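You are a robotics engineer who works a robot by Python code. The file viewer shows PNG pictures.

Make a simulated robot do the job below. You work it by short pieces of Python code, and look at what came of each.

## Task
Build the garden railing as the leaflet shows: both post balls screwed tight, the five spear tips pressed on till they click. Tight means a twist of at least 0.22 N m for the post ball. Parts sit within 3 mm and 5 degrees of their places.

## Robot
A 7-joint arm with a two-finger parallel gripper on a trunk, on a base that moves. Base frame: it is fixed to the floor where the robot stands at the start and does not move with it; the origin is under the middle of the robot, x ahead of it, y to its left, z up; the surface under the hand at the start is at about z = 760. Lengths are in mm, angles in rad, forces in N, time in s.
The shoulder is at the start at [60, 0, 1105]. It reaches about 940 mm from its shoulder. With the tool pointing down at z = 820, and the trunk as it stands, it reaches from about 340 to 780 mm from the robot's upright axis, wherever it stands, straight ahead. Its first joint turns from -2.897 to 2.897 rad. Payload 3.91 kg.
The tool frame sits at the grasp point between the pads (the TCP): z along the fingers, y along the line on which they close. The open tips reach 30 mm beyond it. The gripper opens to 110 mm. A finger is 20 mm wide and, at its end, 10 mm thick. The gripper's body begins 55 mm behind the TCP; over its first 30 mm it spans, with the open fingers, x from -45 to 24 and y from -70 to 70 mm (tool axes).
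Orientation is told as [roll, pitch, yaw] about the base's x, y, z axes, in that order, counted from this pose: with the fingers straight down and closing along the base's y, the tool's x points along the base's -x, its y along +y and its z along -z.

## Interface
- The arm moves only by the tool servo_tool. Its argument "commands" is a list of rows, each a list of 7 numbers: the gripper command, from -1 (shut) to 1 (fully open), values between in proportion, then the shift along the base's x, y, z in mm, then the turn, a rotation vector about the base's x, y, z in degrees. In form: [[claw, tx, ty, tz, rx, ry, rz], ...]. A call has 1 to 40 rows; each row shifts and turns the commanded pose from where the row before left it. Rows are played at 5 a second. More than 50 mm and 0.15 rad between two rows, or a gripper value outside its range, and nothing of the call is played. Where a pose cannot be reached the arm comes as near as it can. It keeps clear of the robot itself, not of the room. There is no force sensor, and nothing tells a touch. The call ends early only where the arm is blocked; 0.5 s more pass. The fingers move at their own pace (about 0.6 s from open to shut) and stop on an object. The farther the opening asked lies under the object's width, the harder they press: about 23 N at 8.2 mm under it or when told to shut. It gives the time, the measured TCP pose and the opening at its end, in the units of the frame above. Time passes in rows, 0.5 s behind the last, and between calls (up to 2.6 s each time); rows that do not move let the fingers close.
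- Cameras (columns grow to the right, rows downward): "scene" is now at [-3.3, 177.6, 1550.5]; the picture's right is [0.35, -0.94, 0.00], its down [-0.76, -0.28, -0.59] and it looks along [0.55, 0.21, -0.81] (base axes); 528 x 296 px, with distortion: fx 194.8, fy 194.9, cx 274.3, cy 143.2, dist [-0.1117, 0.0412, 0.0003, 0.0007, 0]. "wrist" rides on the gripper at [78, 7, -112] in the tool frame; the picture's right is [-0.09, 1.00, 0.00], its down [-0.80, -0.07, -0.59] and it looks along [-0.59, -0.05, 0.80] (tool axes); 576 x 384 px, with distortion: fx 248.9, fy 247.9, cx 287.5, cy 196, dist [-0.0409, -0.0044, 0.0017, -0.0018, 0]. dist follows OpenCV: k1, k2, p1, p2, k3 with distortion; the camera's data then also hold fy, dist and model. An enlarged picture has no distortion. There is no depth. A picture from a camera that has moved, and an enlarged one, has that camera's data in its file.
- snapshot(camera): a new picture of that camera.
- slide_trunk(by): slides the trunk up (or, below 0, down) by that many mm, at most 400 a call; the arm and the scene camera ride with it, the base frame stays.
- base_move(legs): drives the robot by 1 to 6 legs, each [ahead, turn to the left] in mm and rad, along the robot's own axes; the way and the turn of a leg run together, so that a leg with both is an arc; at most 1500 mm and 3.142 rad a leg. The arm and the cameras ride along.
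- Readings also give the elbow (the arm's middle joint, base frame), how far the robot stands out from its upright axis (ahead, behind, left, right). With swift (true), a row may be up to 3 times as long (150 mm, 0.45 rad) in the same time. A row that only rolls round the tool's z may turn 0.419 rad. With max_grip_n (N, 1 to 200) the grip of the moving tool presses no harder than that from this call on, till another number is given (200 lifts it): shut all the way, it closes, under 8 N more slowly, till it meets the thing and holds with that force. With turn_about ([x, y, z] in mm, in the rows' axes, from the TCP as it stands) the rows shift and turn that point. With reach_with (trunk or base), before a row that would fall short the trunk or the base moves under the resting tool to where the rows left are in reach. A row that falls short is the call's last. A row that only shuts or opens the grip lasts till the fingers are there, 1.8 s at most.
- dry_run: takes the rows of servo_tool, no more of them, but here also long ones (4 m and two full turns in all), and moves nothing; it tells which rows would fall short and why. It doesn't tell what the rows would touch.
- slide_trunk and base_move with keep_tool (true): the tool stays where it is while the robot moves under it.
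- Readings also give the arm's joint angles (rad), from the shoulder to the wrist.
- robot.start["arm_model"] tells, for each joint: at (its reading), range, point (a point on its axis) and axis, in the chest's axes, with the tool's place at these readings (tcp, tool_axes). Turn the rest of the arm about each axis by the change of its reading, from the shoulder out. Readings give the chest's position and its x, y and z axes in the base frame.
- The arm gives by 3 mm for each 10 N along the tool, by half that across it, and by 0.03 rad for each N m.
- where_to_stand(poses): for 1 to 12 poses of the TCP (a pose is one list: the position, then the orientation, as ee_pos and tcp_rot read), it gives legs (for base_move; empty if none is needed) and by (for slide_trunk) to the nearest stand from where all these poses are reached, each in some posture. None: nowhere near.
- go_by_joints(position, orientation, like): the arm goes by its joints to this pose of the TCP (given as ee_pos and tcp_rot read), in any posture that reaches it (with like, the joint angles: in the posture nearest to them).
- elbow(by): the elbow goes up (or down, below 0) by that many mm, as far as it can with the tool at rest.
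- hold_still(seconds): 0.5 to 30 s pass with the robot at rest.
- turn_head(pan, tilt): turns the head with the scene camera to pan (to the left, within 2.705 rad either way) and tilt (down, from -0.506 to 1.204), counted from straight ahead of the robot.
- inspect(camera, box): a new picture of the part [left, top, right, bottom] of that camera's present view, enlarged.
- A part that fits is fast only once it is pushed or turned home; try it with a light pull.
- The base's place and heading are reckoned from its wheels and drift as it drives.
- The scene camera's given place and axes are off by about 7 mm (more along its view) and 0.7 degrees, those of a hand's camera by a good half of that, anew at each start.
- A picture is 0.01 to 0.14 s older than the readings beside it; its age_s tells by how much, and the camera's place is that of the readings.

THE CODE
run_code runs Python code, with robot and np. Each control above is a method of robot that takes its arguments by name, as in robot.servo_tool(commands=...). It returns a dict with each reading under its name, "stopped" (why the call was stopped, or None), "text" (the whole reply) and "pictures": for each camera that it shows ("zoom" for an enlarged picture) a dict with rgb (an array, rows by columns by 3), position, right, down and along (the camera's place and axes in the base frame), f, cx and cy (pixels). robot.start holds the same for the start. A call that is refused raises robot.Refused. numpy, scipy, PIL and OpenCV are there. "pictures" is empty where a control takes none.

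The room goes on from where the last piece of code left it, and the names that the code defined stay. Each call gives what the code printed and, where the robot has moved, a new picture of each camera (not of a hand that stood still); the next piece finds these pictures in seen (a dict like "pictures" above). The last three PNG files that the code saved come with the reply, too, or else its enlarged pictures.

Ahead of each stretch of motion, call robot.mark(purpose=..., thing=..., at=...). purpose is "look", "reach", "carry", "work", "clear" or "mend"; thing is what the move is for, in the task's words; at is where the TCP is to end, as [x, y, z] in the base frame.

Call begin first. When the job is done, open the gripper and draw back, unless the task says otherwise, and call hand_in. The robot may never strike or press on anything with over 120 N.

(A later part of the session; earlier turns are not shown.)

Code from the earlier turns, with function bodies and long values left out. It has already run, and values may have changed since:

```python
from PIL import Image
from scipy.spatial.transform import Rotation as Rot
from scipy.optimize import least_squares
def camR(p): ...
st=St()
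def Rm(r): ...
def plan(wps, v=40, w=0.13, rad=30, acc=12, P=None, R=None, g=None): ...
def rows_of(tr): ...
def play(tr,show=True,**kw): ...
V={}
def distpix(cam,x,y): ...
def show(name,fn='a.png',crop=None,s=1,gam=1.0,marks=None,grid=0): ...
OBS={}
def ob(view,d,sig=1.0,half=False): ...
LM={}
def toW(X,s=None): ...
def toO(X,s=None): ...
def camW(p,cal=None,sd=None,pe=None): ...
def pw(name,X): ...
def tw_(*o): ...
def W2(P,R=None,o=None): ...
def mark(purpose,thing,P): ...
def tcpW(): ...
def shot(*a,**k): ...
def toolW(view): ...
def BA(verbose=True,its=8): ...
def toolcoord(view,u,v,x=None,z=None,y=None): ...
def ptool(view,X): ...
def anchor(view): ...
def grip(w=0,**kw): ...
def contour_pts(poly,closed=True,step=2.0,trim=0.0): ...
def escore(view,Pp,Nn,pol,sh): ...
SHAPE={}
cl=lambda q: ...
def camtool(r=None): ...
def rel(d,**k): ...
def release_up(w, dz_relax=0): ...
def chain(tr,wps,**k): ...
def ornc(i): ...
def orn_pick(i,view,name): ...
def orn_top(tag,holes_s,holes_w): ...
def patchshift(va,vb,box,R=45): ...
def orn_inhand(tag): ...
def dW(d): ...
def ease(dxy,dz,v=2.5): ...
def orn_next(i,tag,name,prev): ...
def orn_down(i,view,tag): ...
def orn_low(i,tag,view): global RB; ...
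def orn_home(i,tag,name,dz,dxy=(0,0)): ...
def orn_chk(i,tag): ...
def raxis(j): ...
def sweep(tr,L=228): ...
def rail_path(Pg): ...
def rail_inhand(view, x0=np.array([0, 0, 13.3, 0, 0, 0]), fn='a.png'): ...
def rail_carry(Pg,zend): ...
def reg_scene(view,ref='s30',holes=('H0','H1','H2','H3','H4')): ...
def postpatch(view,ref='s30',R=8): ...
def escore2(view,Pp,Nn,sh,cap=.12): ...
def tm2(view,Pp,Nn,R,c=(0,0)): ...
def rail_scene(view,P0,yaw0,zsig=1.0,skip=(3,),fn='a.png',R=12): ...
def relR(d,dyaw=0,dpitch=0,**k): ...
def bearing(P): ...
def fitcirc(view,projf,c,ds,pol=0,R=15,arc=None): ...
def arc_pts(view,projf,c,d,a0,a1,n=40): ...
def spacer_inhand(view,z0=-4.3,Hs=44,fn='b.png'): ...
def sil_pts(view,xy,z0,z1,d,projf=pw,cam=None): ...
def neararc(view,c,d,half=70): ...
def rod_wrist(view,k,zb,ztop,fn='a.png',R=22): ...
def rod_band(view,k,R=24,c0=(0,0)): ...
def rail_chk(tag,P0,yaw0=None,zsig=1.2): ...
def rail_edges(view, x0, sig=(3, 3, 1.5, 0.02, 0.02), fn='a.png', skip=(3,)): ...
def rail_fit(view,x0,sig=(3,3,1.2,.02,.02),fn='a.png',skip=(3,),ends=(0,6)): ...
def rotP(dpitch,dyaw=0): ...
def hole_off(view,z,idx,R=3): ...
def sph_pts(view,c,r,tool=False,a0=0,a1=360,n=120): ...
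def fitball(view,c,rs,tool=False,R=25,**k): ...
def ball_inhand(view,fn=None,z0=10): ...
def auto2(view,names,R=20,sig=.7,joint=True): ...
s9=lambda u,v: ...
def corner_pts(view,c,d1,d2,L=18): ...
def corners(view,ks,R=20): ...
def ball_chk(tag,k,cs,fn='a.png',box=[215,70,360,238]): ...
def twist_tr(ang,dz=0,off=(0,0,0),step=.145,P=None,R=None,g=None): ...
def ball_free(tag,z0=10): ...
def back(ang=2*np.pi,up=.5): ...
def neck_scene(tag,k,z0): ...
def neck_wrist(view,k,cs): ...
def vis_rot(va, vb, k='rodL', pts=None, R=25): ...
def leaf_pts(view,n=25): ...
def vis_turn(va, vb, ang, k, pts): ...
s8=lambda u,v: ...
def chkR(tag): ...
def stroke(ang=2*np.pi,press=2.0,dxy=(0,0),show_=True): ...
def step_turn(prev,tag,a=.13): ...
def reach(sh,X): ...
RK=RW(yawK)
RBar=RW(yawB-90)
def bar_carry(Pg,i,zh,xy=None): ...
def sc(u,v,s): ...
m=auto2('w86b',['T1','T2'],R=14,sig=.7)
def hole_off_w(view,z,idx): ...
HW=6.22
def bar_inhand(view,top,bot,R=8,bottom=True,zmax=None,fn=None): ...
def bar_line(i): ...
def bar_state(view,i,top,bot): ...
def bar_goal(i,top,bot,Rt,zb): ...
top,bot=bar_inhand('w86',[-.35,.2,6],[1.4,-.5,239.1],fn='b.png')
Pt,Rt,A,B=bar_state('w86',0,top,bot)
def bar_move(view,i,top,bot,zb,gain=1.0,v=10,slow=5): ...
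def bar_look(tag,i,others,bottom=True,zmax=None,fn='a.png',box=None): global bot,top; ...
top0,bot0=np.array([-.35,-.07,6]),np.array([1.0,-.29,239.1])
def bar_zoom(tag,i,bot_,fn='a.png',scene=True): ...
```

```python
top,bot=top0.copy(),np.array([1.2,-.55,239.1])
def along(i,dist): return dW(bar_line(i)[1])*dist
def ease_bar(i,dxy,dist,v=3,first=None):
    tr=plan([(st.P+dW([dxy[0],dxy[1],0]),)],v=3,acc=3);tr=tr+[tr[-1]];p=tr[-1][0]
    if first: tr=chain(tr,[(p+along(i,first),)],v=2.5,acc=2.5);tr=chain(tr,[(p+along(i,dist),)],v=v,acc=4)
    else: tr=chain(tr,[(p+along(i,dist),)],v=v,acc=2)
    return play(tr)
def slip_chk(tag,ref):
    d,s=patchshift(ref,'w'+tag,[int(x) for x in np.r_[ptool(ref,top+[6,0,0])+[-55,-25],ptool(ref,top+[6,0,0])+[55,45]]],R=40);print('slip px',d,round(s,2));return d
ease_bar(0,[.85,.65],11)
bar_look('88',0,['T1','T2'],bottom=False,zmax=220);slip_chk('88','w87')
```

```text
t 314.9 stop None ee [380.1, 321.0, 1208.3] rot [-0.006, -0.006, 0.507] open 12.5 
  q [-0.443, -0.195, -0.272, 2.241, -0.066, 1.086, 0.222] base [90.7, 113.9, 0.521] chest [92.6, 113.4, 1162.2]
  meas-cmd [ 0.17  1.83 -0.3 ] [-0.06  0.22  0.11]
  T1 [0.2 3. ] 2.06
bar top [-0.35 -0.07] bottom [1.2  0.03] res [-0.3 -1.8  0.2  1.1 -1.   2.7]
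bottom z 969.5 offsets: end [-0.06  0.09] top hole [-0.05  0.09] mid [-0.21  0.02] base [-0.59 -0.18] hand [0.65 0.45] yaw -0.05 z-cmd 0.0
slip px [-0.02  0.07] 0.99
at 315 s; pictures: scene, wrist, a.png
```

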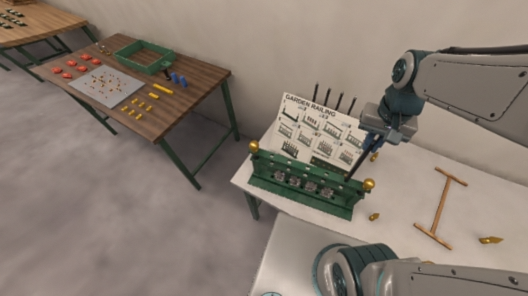

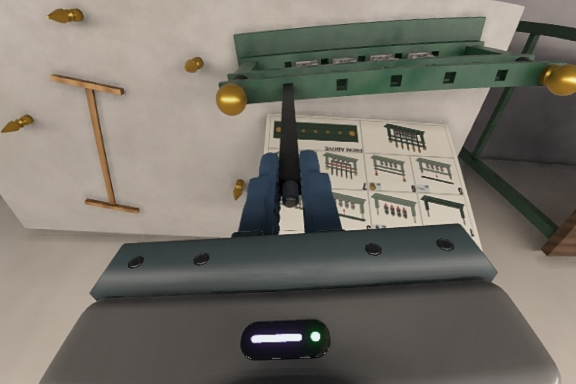

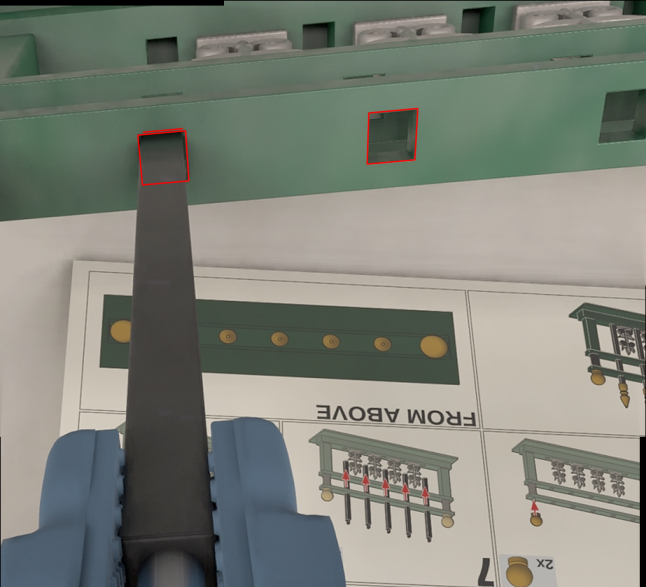

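```python
import inspect as _i
names=['ease_bar','along','slip_chk','bar_state','bar_line','bar_move','bar_look','bar_zoom','bar_inhand','bar_carry','release_up','grip','gcmd','play','plan','chain','rel','ease','shot','show','anchor','mark','tcpW','W2','toolW','ob','BA']
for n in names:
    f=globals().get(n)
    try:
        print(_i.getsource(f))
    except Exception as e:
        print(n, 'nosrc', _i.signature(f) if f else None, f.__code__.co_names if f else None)
print(tcpW(), st.g, top, bot)
print(st.r['text'])
```

```text
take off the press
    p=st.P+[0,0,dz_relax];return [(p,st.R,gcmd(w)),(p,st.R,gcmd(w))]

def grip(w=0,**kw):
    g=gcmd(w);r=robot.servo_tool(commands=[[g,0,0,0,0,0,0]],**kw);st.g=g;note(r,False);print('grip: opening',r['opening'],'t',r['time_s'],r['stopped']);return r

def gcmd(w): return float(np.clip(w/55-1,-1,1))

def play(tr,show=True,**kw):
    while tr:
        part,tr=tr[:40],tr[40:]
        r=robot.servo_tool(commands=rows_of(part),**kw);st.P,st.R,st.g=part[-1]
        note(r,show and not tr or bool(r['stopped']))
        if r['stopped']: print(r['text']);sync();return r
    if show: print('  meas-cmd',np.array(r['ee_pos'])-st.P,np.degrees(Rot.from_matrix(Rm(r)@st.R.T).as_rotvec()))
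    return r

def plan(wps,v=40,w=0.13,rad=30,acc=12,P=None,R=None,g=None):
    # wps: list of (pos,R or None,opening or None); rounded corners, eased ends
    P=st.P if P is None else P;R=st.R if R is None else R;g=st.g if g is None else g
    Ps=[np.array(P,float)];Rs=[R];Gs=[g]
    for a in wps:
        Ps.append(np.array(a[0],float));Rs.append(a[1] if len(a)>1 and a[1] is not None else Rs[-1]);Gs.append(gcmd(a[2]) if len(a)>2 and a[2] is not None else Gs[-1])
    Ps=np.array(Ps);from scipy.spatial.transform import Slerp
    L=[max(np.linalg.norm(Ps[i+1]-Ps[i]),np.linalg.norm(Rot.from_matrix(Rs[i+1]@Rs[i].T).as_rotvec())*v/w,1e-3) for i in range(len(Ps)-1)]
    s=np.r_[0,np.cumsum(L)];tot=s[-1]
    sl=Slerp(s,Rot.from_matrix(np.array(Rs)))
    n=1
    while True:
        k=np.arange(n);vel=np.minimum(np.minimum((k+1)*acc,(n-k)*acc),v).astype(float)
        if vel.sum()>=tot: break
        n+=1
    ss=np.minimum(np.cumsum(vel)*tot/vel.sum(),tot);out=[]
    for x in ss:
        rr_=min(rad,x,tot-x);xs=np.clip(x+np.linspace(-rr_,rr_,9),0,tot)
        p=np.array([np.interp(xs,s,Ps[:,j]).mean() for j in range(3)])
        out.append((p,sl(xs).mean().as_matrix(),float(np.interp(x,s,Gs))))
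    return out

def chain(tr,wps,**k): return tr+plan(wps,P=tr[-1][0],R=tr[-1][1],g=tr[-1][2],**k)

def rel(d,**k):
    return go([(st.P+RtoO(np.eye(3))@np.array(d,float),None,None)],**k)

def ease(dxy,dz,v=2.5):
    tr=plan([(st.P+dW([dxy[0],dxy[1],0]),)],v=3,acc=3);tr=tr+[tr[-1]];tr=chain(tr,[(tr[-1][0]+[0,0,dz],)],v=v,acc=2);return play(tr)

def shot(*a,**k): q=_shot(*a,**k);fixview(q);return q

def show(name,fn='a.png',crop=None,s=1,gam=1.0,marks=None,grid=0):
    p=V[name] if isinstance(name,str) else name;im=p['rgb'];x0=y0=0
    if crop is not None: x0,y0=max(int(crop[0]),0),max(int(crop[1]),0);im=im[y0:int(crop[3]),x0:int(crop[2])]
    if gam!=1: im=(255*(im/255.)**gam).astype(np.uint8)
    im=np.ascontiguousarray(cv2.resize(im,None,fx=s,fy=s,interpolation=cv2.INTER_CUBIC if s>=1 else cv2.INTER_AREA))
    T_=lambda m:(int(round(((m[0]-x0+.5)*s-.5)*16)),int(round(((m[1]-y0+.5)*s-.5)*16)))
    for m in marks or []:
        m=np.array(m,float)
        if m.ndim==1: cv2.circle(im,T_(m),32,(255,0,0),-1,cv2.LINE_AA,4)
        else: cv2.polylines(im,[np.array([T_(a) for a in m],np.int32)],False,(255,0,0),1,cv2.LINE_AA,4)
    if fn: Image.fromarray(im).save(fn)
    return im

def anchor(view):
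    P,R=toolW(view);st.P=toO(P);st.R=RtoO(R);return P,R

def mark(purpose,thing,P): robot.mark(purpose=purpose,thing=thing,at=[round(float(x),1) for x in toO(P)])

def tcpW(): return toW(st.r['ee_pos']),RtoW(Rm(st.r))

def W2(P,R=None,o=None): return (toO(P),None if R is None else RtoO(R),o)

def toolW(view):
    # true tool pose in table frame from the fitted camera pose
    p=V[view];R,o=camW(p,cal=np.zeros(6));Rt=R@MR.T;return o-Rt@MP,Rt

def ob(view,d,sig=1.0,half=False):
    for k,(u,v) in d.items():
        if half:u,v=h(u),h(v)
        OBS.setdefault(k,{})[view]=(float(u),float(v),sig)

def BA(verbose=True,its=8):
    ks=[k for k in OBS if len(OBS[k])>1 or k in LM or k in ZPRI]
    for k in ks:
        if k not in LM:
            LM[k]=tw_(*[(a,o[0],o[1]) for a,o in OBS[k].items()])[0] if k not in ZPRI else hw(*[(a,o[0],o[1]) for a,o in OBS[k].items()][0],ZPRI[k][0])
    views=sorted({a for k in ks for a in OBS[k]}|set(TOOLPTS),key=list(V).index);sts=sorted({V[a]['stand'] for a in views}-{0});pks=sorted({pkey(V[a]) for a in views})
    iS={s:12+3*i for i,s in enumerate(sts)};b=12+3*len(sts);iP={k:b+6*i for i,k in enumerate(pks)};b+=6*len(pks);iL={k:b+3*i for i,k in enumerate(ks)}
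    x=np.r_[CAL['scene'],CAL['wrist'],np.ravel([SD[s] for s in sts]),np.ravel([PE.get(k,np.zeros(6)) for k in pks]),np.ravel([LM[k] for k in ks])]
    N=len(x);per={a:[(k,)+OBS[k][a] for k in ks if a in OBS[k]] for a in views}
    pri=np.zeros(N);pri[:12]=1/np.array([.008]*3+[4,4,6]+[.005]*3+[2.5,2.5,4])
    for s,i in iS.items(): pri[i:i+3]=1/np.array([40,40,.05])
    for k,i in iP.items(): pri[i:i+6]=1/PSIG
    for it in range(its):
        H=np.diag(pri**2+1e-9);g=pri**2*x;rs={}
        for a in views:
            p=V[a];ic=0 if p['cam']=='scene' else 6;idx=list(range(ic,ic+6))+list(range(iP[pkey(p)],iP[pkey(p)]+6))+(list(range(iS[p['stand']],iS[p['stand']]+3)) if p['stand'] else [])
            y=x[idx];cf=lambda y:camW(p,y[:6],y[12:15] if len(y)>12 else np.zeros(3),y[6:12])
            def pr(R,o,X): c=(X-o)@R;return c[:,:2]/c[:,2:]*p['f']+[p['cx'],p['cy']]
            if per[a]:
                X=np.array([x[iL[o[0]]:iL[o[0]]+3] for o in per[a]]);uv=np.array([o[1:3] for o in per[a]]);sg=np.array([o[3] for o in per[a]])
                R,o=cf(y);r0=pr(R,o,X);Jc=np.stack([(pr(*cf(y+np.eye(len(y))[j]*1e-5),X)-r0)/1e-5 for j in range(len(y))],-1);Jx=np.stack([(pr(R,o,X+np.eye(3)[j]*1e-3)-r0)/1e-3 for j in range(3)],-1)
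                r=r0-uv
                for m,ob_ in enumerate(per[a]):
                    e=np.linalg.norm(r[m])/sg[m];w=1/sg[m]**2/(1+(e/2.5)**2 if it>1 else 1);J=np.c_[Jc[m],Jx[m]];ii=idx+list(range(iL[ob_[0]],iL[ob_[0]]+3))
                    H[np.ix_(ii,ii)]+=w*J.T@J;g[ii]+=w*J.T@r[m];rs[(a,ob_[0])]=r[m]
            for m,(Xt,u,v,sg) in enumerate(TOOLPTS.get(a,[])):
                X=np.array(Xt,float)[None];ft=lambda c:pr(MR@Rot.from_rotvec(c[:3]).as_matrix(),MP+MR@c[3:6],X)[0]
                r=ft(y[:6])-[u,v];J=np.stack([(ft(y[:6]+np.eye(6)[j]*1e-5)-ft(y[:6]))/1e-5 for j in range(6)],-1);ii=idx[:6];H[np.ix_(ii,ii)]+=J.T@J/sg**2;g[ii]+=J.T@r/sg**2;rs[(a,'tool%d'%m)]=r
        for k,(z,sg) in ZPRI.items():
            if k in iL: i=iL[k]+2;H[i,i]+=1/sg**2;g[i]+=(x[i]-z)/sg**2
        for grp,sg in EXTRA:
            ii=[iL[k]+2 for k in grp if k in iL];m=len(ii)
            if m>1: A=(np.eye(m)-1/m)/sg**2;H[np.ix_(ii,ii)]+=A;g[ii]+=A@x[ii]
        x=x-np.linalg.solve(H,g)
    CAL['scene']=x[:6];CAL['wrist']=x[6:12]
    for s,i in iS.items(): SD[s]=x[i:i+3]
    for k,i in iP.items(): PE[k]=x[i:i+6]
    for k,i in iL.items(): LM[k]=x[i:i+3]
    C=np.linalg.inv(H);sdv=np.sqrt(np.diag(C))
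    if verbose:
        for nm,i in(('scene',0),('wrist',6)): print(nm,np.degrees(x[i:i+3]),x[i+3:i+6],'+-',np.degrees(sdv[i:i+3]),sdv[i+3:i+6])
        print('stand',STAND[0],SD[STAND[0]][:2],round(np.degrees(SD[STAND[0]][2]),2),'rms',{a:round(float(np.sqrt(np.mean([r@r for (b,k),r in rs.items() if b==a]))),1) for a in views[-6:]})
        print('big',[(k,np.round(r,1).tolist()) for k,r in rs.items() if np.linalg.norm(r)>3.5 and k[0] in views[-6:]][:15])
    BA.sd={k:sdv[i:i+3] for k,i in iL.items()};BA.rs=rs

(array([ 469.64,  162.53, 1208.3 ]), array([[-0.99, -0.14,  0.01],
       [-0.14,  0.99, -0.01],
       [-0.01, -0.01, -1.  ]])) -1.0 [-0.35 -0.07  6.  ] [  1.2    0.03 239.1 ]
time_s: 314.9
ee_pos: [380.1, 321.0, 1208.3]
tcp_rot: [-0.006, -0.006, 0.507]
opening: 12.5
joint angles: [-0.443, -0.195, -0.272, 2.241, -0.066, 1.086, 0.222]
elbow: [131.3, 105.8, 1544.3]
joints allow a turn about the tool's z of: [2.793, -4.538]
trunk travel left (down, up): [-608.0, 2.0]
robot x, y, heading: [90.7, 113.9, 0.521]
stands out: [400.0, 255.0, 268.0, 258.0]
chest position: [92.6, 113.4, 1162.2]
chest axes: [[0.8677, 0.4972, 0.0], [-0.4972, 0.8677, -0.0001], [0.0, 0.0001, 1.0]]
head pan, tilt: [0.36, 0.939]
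at 315 s; pictures: none, as the robot has not moved
```

```python
mark('carry','bar',toW(st.P)+bar_line(0)[1]*199)
p=st.P.copy()
tr=plan([(p+along(0,45),)],v=15,acc=6);tr=chain(tr,[(p+along(0,54),)],v=3,acc=3);tr=chain(tr,[(p+along(0,168),)],v=18,acc=6)
# first part only up to just inside the lower rail
tr1=plan([(p+along(0,45),)],v=15,acc=6);tr1=chain(tr1,[(p+along(0,57),)],v=3,acc=3)
r=play(tr1)
shot('w89','wrist',[250,55,400,190],sc=6)
print([k for k in V if k.startswith('w8')])
slip_chk('89','w88')
show('w89','a.png',s=.8,gam=.7)
```

```text
t 317.4 stop None ee [380.2, 320.1, 1152.2] rot [-0.005, -0.007, 0.505] open 12.4 
  q [-0.433, -0.115, -0.284, 2.349, -0.049, 0.897, 0.195] base [90.7, 113.9, 0.521] chest [92.5, 113.4, 1162.2]
  meas-cmd [-0.12  0.95  0.6 ] [ 0.02  0.2  -0.  ]
['w8', 'w80e', 'w81', 'w82_0', 'w83', 'w84', 'w85', 'w86', 'w86b', 'w87', 'w88', 'w89']
slip px [-0.03  0.05] 0.99
at 317 s; pictures: scene, wrist, a.png
```

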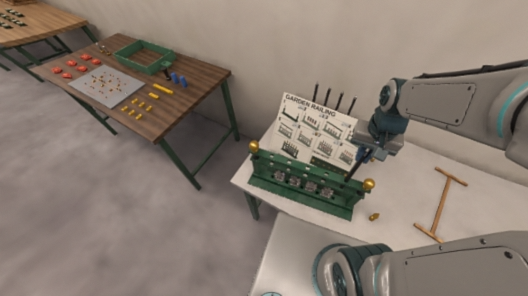

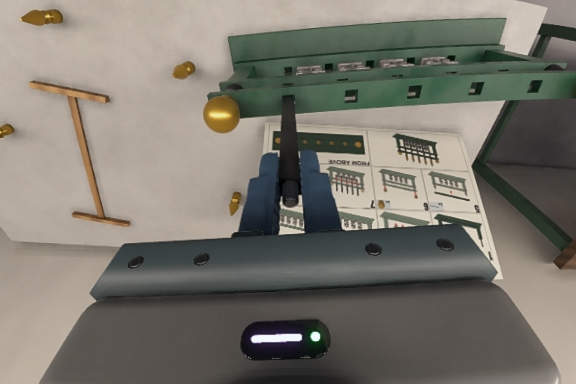

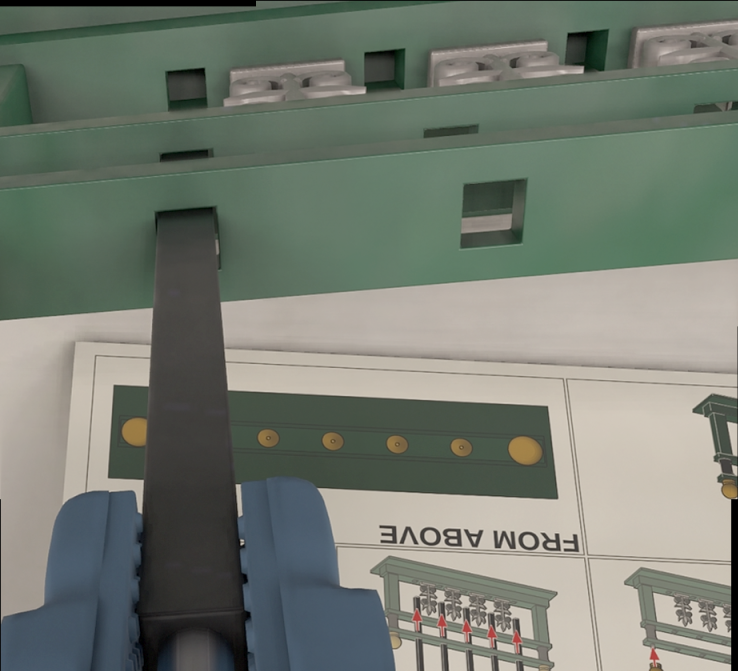

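```python
m=auto2('w89',['T1','H0','H1','H2'],R=16,sig=.6);BA(False,4)
Pt,Rt,A,B=bar_state('w89',0,top,bot)
d=B[2]-799
p=st.P.copy()
tr=plan([(p+along(0,d-4),)],v=20,acc=6);tr=chain(tr,[(p+along(0,d),)],v=3,acc=3)
r=play(tr)
shot('w90','wrist',[240,50,400,190],sc=6)
slip_chk('90','w88')
show('w90','a.png',s=.9,gam=.7)
```

```text
T1 [6.7 1. ] 2.0  H0 [2.3 0.5] 2.03  H1 [2.5 0.4] 1.86  H2 [3.3 0.4] 1.81
bottom z 913.0 offsets: end [-0.24 -0.06] top hole [0.03 0.03] mid [-0.2  -0.05] base [-0.8  -0.26] hand [0.84 0.31] yaw -0.03 z-cmd 0.5
t 319.6 stop None ee [380.6, 319.7, 1040.0] rot [-0.011, -0.011, 0.504] open 12.4 
  q [-0.401, 0.148, -0.283, 2.498, 0.065, 0.494, 0.082] base [90.7, 113.9, 0.521] chest [92.8, 113.2, 1162.2]
  meas-cmd [-0.53  0.66  2.36] [-0.17 -0.17 -0.07]
slip px [-0.18  0.16] 0.97
at 320 s; pictures: scene, wrist, a.png
```

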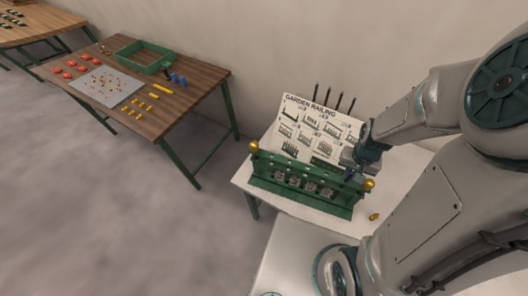

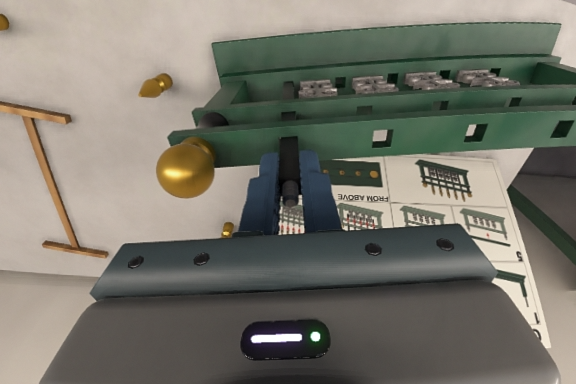

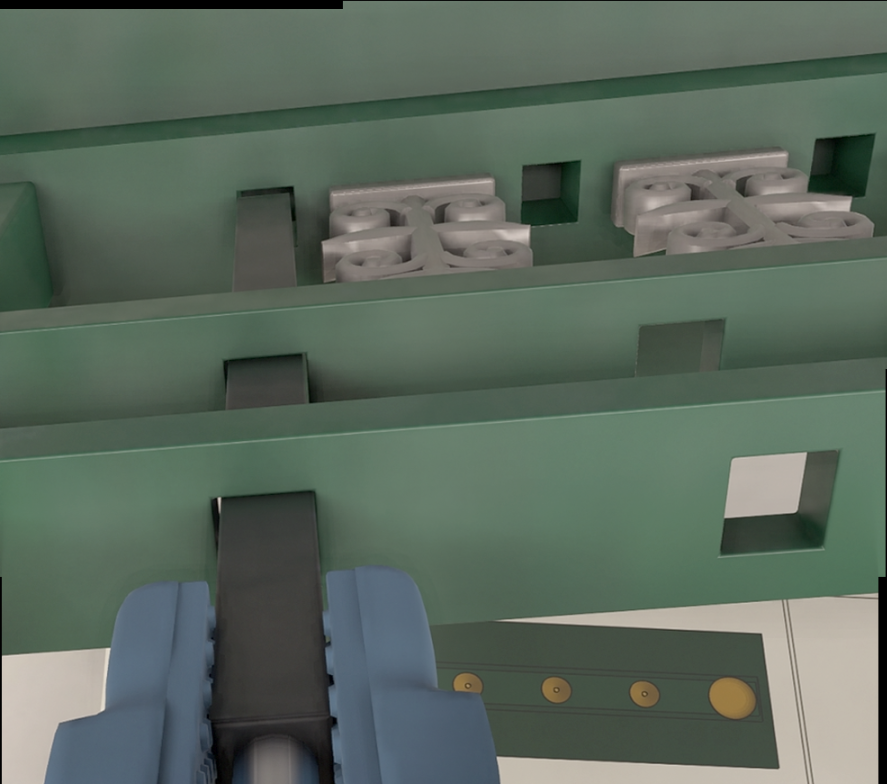

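```python
m=auto2('w90',['T1','H1','H2'],R=20,sig=.6);BA(False,4)
Pt,Rt,A,B=bar_state('w90',0,top,bot)
q=pw('w90',LM['H0']);print(q)
ims=[show('w90',None,crop=(int(q[0])-60,int(q[1])-45,int(q[0])+60,int(q[1])+60),s=5,gam=.6,marks=mk) for mk in (None,[pw('w90',cl(SHAPE['H0'](LM['H0']))),ptool('w90',[bot+[HW,-HW,-15],bot+[HW,-HW,0],bot+[HW,HW,0],bot+[HW,HW,-15]])])]
Image.fromarray(np.hstack(ims)).save('a.png')
```

```text
T1 [9.5 3.9] 1.67  H1 [5.5 0.4] 1.94  H2 [6.8 0.4] 2.16
bottom z 800.9 offsets: end [-1.24 -0.61] top hole [-1.21  0.21] mid [-1.22 -0.04] base [-1.24 -0.65] hand [-1.21  0.51] yaw -0.03 z-cmd 2.3
[297.49 244.5 ]
at 320 s; pictures: a.png
```

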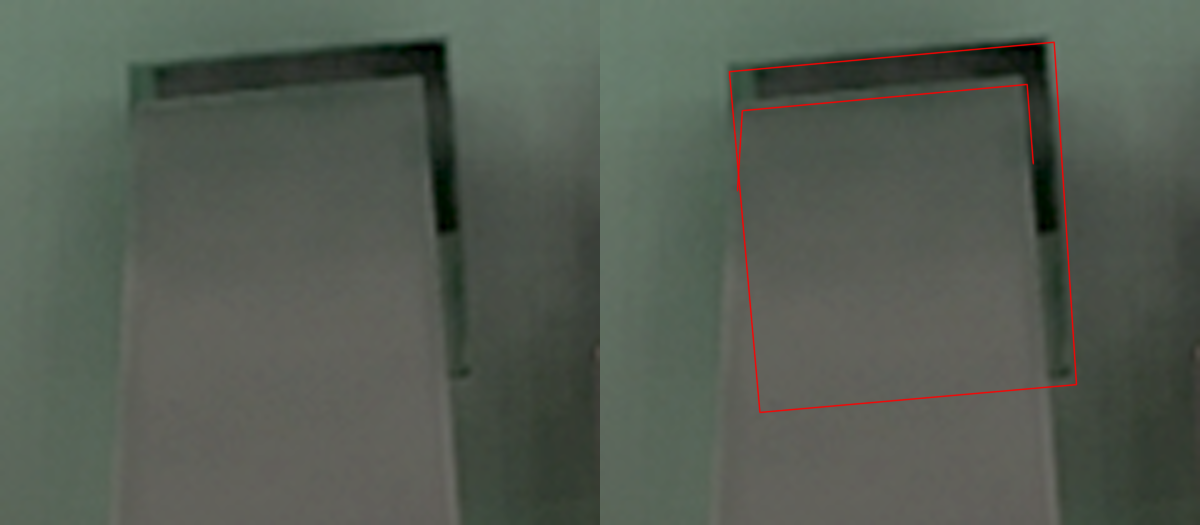

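```python
R1=Rot.from_rotvec(dW([np.radians(0.15),0,0])).as_matrix()@st.R
p=st.P+dW([0.9,-0.1,0])
tr=plan([(p,R1)],v=3,acc=3);tr=tr+[tr[-1]];tr=chain(tr,[(p+along(0,16),)],v=2.5,acc=2.5)
r=play(tr)
shot('w91','wrist',[240,50,400,190],sc=6)
slip_chk('91','w88')
m=auto2('w91',['T1','H1','H2'],R=20,sig=.6);BA(False,4)
Pt,Rt,A,B=bar_state('w91',0,top,bot);print(Pt)
show('w91','a.png',s=.9,gam=.7)
```

```text
t 321.7 stop None ee [381.5, 321.1, 1021.0] rot [-0.005, -0.004, 0.505] open 12.5 
  q [-0.419, 0.211, -0.311, 2.505, 0.14, 0.436, 0.005] base [90.6, 113.9, 0.521] chest [92.1, 114.0, 1163.2]
  meas-cmd [-0.61  1.84 -0.64] [-0.21  0.3  -0.  ]
slip px [-0.29  0.17] 0.96
  H1 [-2.7 -4.5] 2.14
bottom z 781.7 offsets: end [-0.23  0.41] top hole [0.95 0.69] mid [0.63 0.61] base [-0.17  0.43] hand [1.22 0.75] yaw -0.12 z-cmd -0.9
[ 470.41  160.82 1020.76]
at 322 s; pictures: scene, wrist, a.png
```

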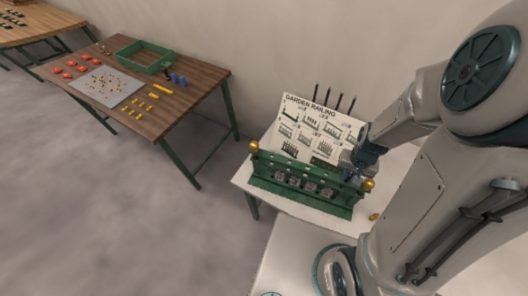

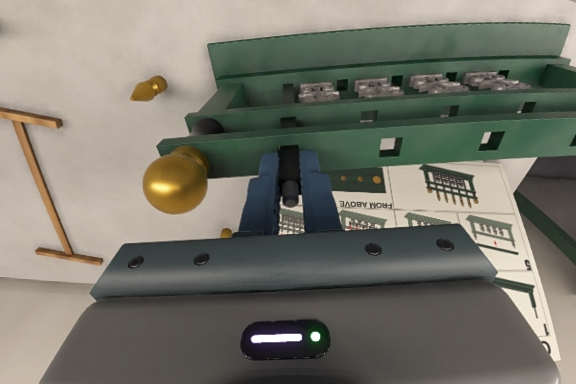

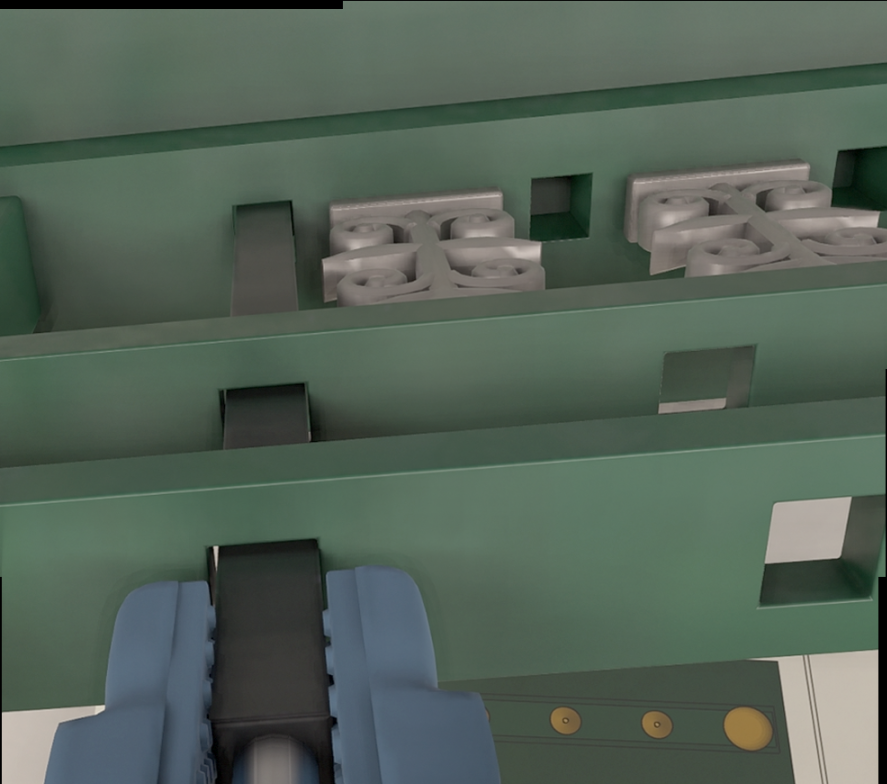

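```python
p=st.P+dW([-0.5,-0.4,0])+along(0,11)
tr=plan([(p,)],v=3,acc=3)
r=play(tr)
shot('w92','wrist',[240,50,400,190],sc=6);slip_chk('92','w88')
mark('clear','bar',toW(st.P)+[0,0,60])
r=play(release_up(30))
shot('w93','wrist',[240,50,400,230],sc=6)
m=auto2('w93',['T1','H1','H2'],R=20,sig=.6);BA(False,4);print(toolW('w93')[0])
a=show('w92',None,s=.8,gam=.7);b=show('w93',None,s=.8,gam=.7)
H_=max(a.shape[0],b.shape[0]);Image.fromarray(np.hstack([np.pad(x,((0,H_-x.shape[0]),(0,0),(0,0))) for x in(a,b)])).save('a.png')
```

```text
t 322.8 stop None ee [381.5, 320.2, 1011.1] rot [-0.005, -0.009, 0.504] open 12.5 
  q [-0.401, 0.236, -0.295, 2.513, 0.164, 0.398, -0.019] base [90.7, 113.9, 0.521] chest [91.9, 114.2, 1163.2]
  meas-cmd [-0.36  1.5   0.46] [-0.07  0.05 -0.06]
slip px [-0.45  0.13] 0.95
t 323.6 stop None ee [382.1, 321.5, 1012.5] rot [-0.005, -0.009, 0.504] open 30.5 
  q [-0.398, 0.239, -0.293, 2.512, 0.166, 0.396, -0.024] base [90.7, 113.9, 0.521] chest [92.1, 114.3, 1163.2]
  meas-cmd [0.24 2.8  1.86] [-0.07  0.05 -0.06]
  H1 [ 1.1 -1.8] 2.2
[ 470.53  159.76 1011.36]
at 324 s; pictures: scene, wrist, a.png
```

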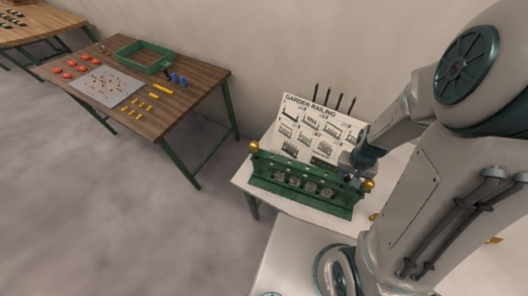

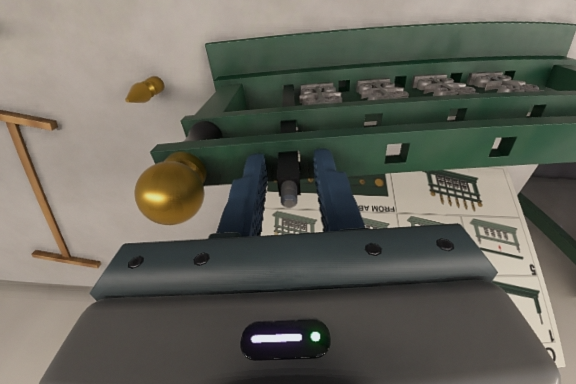

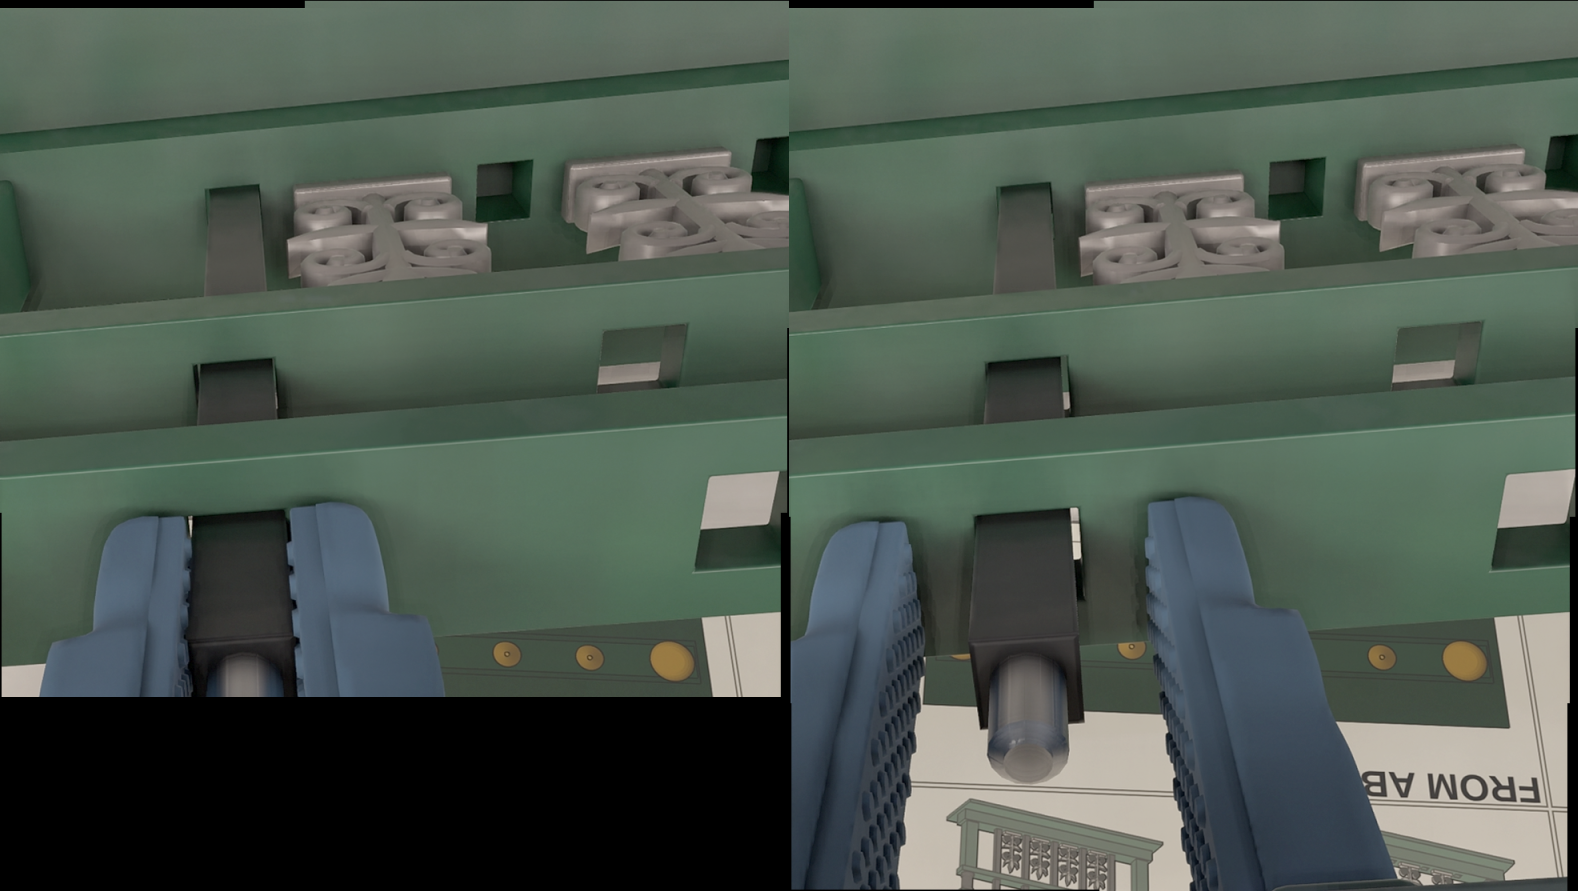

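```python
P0,R0=anchor('w93')
b=LM['bar1'];print(b,[LM['bar%d'%k] for k in range(5)])
mark('reach','bar',[b[0],b[1],1018])
tr=plan([W2(P0+[0,0,45]),W2([P0[0]+30,P0[1]+5,1092]),W2([b[0]-60,b[1]-10,1097],RK),W2([b[0]-7,b[1],1095],RK,30)],rad=25,acc=12)
print(len(tr),robot.dry_run(commands=rows_of(tr[:40]))['text'][:300])
r=play(tr)
shot('w94','wrist',[235,30,500,200],sc=4)
ks=['bar1','bar2','bar3','bar4','rkFR','rkBR','rkFL','rs2']
print({k:pw('w94',LM[k]).round(1) for k in ks})
show('w94','a.png',s=1,gam=.7,marks=[pw('w94',LM[k]) for k in ks])
```

```text
[ 860.58  245.58 1024.58] [array([ 859.94,  183.51, 1024.63]), array([ 860.58,  245.58, 1024.58]), array([ 861.25,  307.29, 1024.51]), array([ 861.91,  369.43, 1024.62]), array([ 862.83,  432.15, 1024.56])]
14 every row is in reach
t 327.0 stop None ee [705.7, 539.5, 1096.6] rot [-0.003, 0.001, 0.354] open 30.5 
  q [-0.206, 0.998, -0.297, 0.81, 0.25, 1.361, 0.154] base [90.7, 113.9, 0.521] chest [92.0, 114.3, 1163.1]
  meas-cmd [-2.22  2.51  1.6 ] [-0.11 -0.62  7.51]
{'bar1': array([227.5, 537.9]), 'bar2': array([540.1, 513. ]), 'bar3': array([866.7, 487.4]), 'bar4': array([1207.5,  461.4]), 'rkFR': array([-33.4, 212.2]), 'rkBR': array([ 39.2, 552.7]), 'rkFL': array([830.5, 128.8]), 'rs2': array([472.4, 454.6])}
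at 327 s; pictures: scene, wrist, a.png
```

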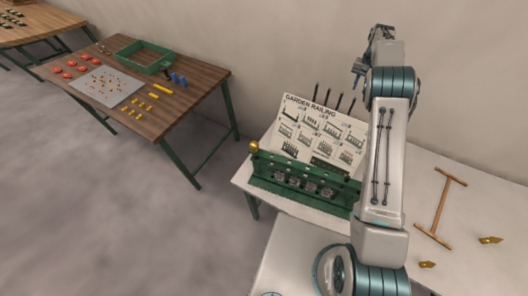

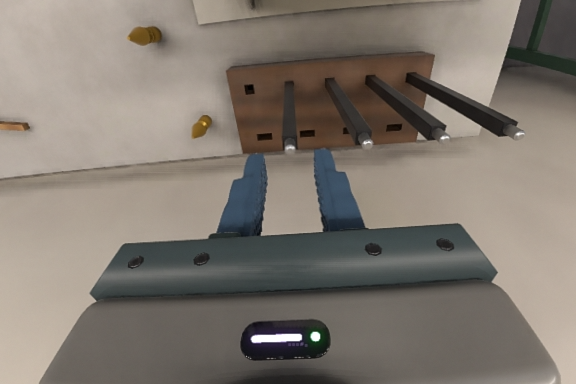

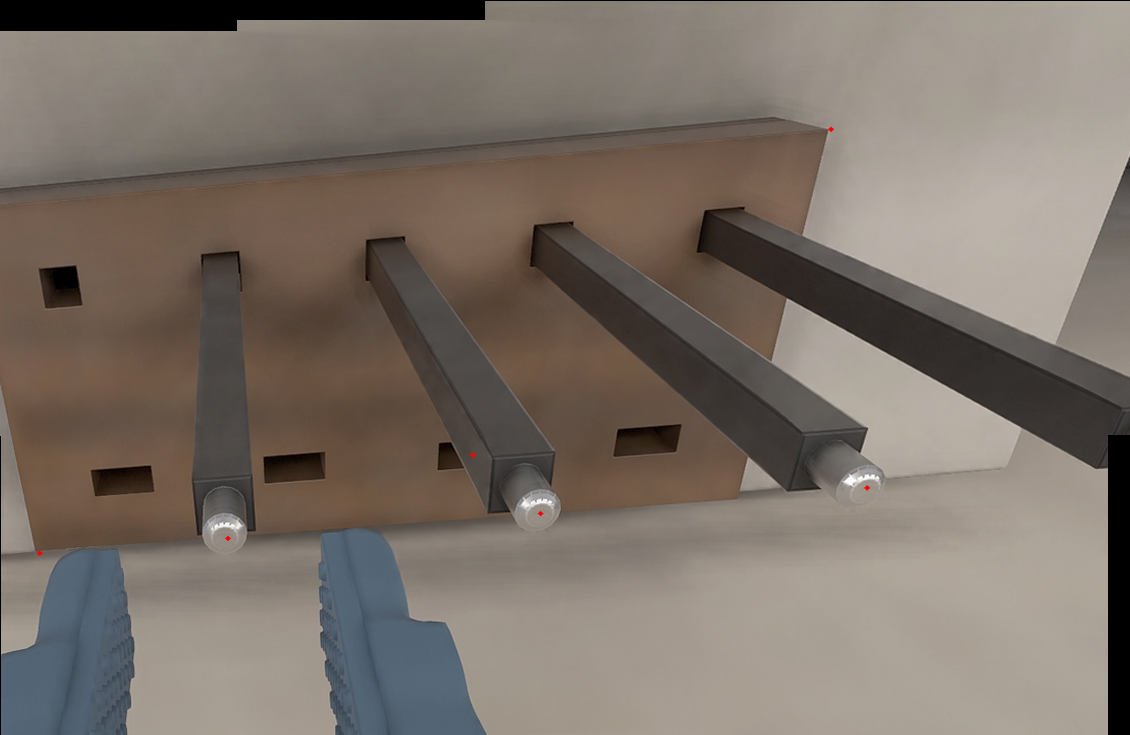

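```python
import types
used={}
def conames(c):
    s=set(c.co_names)
    for k in c.co_consts:
        if isinstance(k,types.CodeType): s|=conames(k)
    return s
for k_,f_ in list(globals().items()):
    if isinstance(f_,types.FunctionType) and f_.__globals__ is globals():
        for nm_ in conames(f_.__code__):
            if nm_ in globals() and not callable(globals()[nm_]) and not isinstance(globals()[nm_],types.ModuleType): used.setdefault(nm_,[]).append(k_)
print({k:v[:6] for k,v in used.items()})
```

```text
{'robot': ['zoom', 'play', 'dry', 'drive', 'mark', '_shot'], 'T': ['camR', 'proj', 'corr', 'fk', 'ik', 'plan'], 'Z': ['o2', 'S'], 'tt': ['nt', 'fromnt'], 'nn': ['nt', 'fromnt'], 'P': ['res', 'sync', 'plan', 'rows_of', 'play', 'anchor'], 'names': ['res'], 'cs': ['S'], 'cw': ['S'], 'f0': ['rr'], 'ring': ['rr'], 'AX': ['fk'], 'PT': ['fk'], 'AT': ['fk'], 'am': ['fk'], 'R0': ['Rtool', 'Rm'], 'RG': ['ik'], 'x': ['ik', 'rail_inhand', 'rail_scene', 'rail_edges', 'rail_fit', 'vis_rot'], 'st': ['sync', 'plan', 'rows_of', 'play', 'basepose', 'newstand'], 'r': ['sync', 'basepose', 'newstand', 'tcpW', '_note', '_shot'], 'g': ['plan', 'play', 'grip', 'twist_tr', 'stroke'], 'CAMK': ['distpix', 'normpix', '_shot'], 'V': ['show', 'Wv', 'pw', 'BA', 'fingers', 'toolcoord'], 'OBS': ['ob', 'BA', 'f'], 'SD': ['standT', 'BA', 'basepose', 'newstand', 'f'], 'hd': ['standT', 'basepose', 'newstand'], 'SB': ['standT', 'newstand'], 'STAND': ['toW', 'toO', 'RtoO', 'RtoW', 'BA', 'basepose'], 'PE': ['camW', 'BA', 'report', 'f'], 'CAL': ['camW', 'BA', 'tcam', 'f'], 'MR': ['BA', 'fixview', 'toolW', 'tcam', 'camtool', 'f'], 'TOOLPTS': ['BA', 'fingers', 'f'], 'EXTRA': ['BA', 'f'], 'PSIG': ['BA', 'f'], 'ZPRI': ['BA', 'f'], 'MP': ['BA', 'fixview', 'toolW', 'tcam', 'camtool', 'f'], 'LM': ['BA', 'baxis',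 'auto', 'ornc', 'orn_pick', 'orn_low'], 'MOUNT': ['addmount'], 'LOG': ['_note'], 'SHAPE': ['auto', 'auto2', 'bar_look', 'bar_zoom'], 'Rk': ['orn_pick', 'orn_next', 'orn_down'], 'yawB': ['orn_pick', 'relR', 'rail_chk', 'rotP'], 'ten0': ['orn_inhand'], 'ten': ['orn_low', 'orn_chk', 'orn_home'], 'RB': ['orn_low', 'orn_chk', 'orn_home', 'rail_path', 'rail_carry'], 'pit': ['rail_scene', 'rail_edges', 'rail_fit'], 'BAND': ['rod_band'], 'EL': ['rail_fit'], 'RBALL': ['ball_inhand', 'chkR'], 'baseptsR': ['step_turn'], 'RBar': ['bar_carry', 'bar_state', 'bar_goal'], 'HW': ['bar_inhand', 'bar_look', 'bar_zoom'], 'top': ['bar_look', 'slip_chk'], 'bot': ['bar_look']}
at 327 s; pictures: none, as the robot has not moved
```

```python
R0=np.diag([-1.,1,-1])
print(np.degrees(Rot.from_matrix(Rm(st.r)@st.R.T).as_rotvec()))
del V['w94']
shot('w94','wrist',[235,30,500,200],sc=4)
print({k:[ (v,o) for v,o in OBS[k].items()][-2:] for k in ['bar1','rkBR','rkFL','rs2']})
ims=[]
for k in ['bar1','bar2','bar3','rkBR','rkFL']:
    q=pw('w94',LM[k]).round().astype(int);print(k,q-30)
    ims.append(show('w94',None,crop=(q[0]-30,q[1]-30,q[0]+30,q[1]+30),s=5,gam=.9))
Image.fromarray(np.hstack(ims)).save('a.png')
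```

```text
[-0.18 -0.01 -0.22]
{'bar1': [('w11', (595.0, 374.0, 1.0)), ('w84', (533.0, 499.0, 1.2))], 'rkBR': [('w4', (189.0, 58.0, 1.5)), ('w84', (168.0, 541.0, 1.2))], 'rkFL': [('w23', (491.0, 485.0, 1.0)), ('w84', (1002.0, 104.0, 1.2))], 'rs2': [('w23', (197.3363205060622, 185.11913547706905, 1.0)), ('w84', (614.0, 438.0, 1.2))]}
bar1 [198 508]
bar2 [510 483]
bar3 [837 457]
rkBR [  9 523]
rkFL [801  99]
at 327 s; pictures: a.png
```

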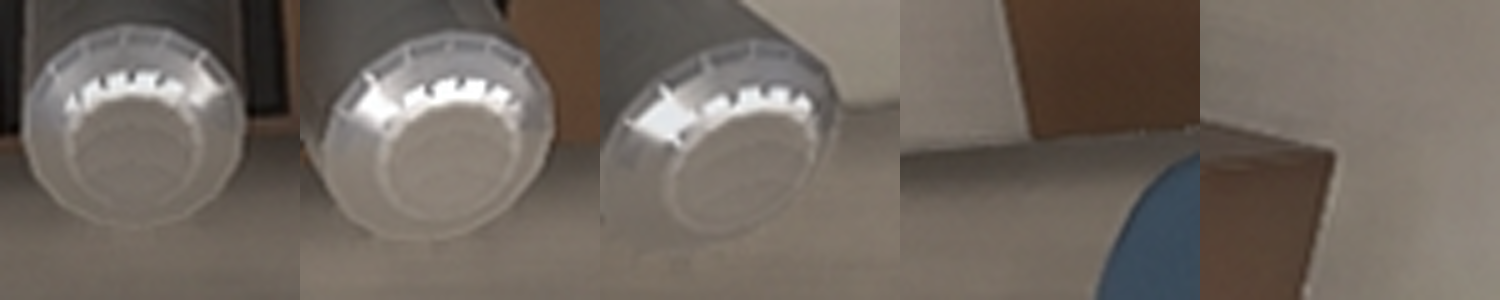

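```python
ob('w94',{'bar1':(224.6,538.6),'bar2':(540,515),'bar3':(864.6,491),'rkBR':(35.2,550.2),'rkFL':(828,129)},1.0);BA(True,4)
Pt,Rt=anchor('w94');print(Pt,np.degrees(Rot.from_matrix(Rt@RK.T).as_rotvec()))
def bar_descend(k,zg=1018):
    b_=LM['bar%d'%k];Pg=np.array([b_[0],b_[1],zg])
    tr=plan([W2(Pg+[0,0,45],RK),W2(Pg+[0,0,6],RK,24)],v=16,acc=6,rad=10);tr=chain(tr,[W2(Pg,RK,24)],v=3,acc=3)
    play(tr);return Pg
Pg=bar_descend(1)
shot('w95','wrist',[235,110,345,230],sc=6)
print(toolW('w95')[0])
show('w95','a.png',s=1,gam=.7,marks=[ptool('w95',[0,0,-6.6]),ptool('w95',cl(np.array([[HW,-HW,8],[HW,HW,8],[-HW,HW,8],[-HW,-HW,8]])))])
```

```text
scene [-1.14  0.17 -0.06] [ 5.78  1.57 10.01] +- [0.05 0.06 0.05] [0.87 0.82 0.88]
wrist [-0.03  0.1  -0.09] [-1.78 -1.68 -0.51] +- [0.03 0.05 0.06] [0.23 0.23 0.44]
stand 11 [-1.42  1.92] 0.85 rms {'w88': 0.0, 'w89': 0.2, 'w90': 0.2, 'w91': 0.0, 'w93': 0.0, 'w94': 1.0}
big []
[ 851.31  246.02 1094.5 ] [-0.17  0.02 -0.04]
t 329.3 stop None ee [715.7, 542.9, 1019.1] rot [0.0, -0.006, 0.357] open 23.7 
  q [-0.195, 1.096, -0.278, 0.834, 0.26, 1.232, 0.145] base [90.7, 113.9, 0.521] chest [92.1, 114.4, 1163.1]
  meas-cmd [1.14 3.61 1.1 ] [ 0.12 -0.32 -0.01]
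[ 861.84  247.27 1017.74]
at 329 s; pictures: scene, wrist, a.png
```

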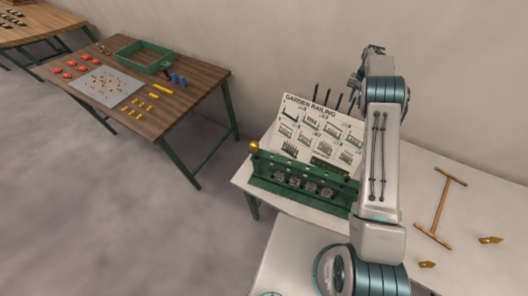

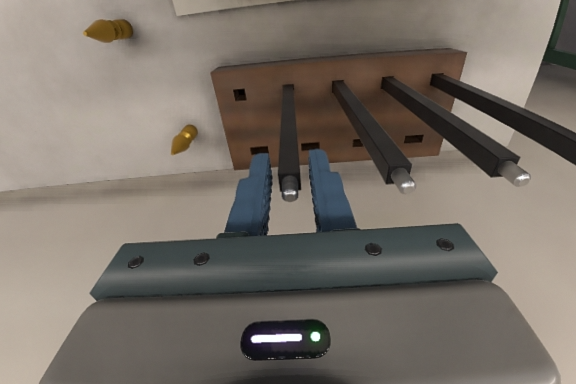

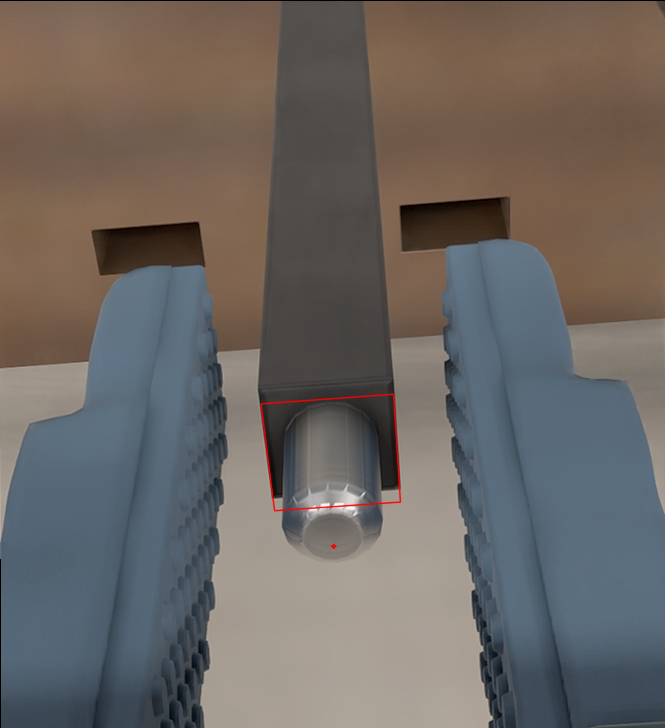

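```python
grip(0)
Pg=toW(st.P);T1_=LM['T1']
mark('carry','bar',[LM['H1'][0],LM['H1'][1],1013])
tr=bar_carry(Pg,1,1243)
print(len(tr),robot.dry_run(commands=rows_of(tr[:40]))['text'][:300])
r=play(tr)
top=np.array([1.0,0,8.]);bot=np.array([1.5,0,241.1])
shot('w96','wrist',[250,55,400,200],sc=6)
show('w96','a.png',s=.8,gam=.7,marks=[pw('w96',cl(SHAPE['T0'](LM['T%d'%j]))) for j in (1,2,3)]+[ptool('w96',[bot+[HW,-HW,0],bot+[HW,HW,0]])])
```

```text
grip: opening 12.0 t 329.9 None
26 every row is in reach
t 335.4 stop None ee [349.1, 383.9, 1242.6] rot [0.005, -0.003, 0.504] open 12.0 
  q [-0.541, -0.168, -0.173, 2.117, -0.028, 1.187, 0.4] base [90.7, 113.9, 0.521] chest [93.1, 114.0, 1161.4]
  meas-cmd [ 2.05  4.08 -0.4 ] [ 0.33 -0.01 -0.04]
at 335 s; pictures: scene, wrist, a.png
```

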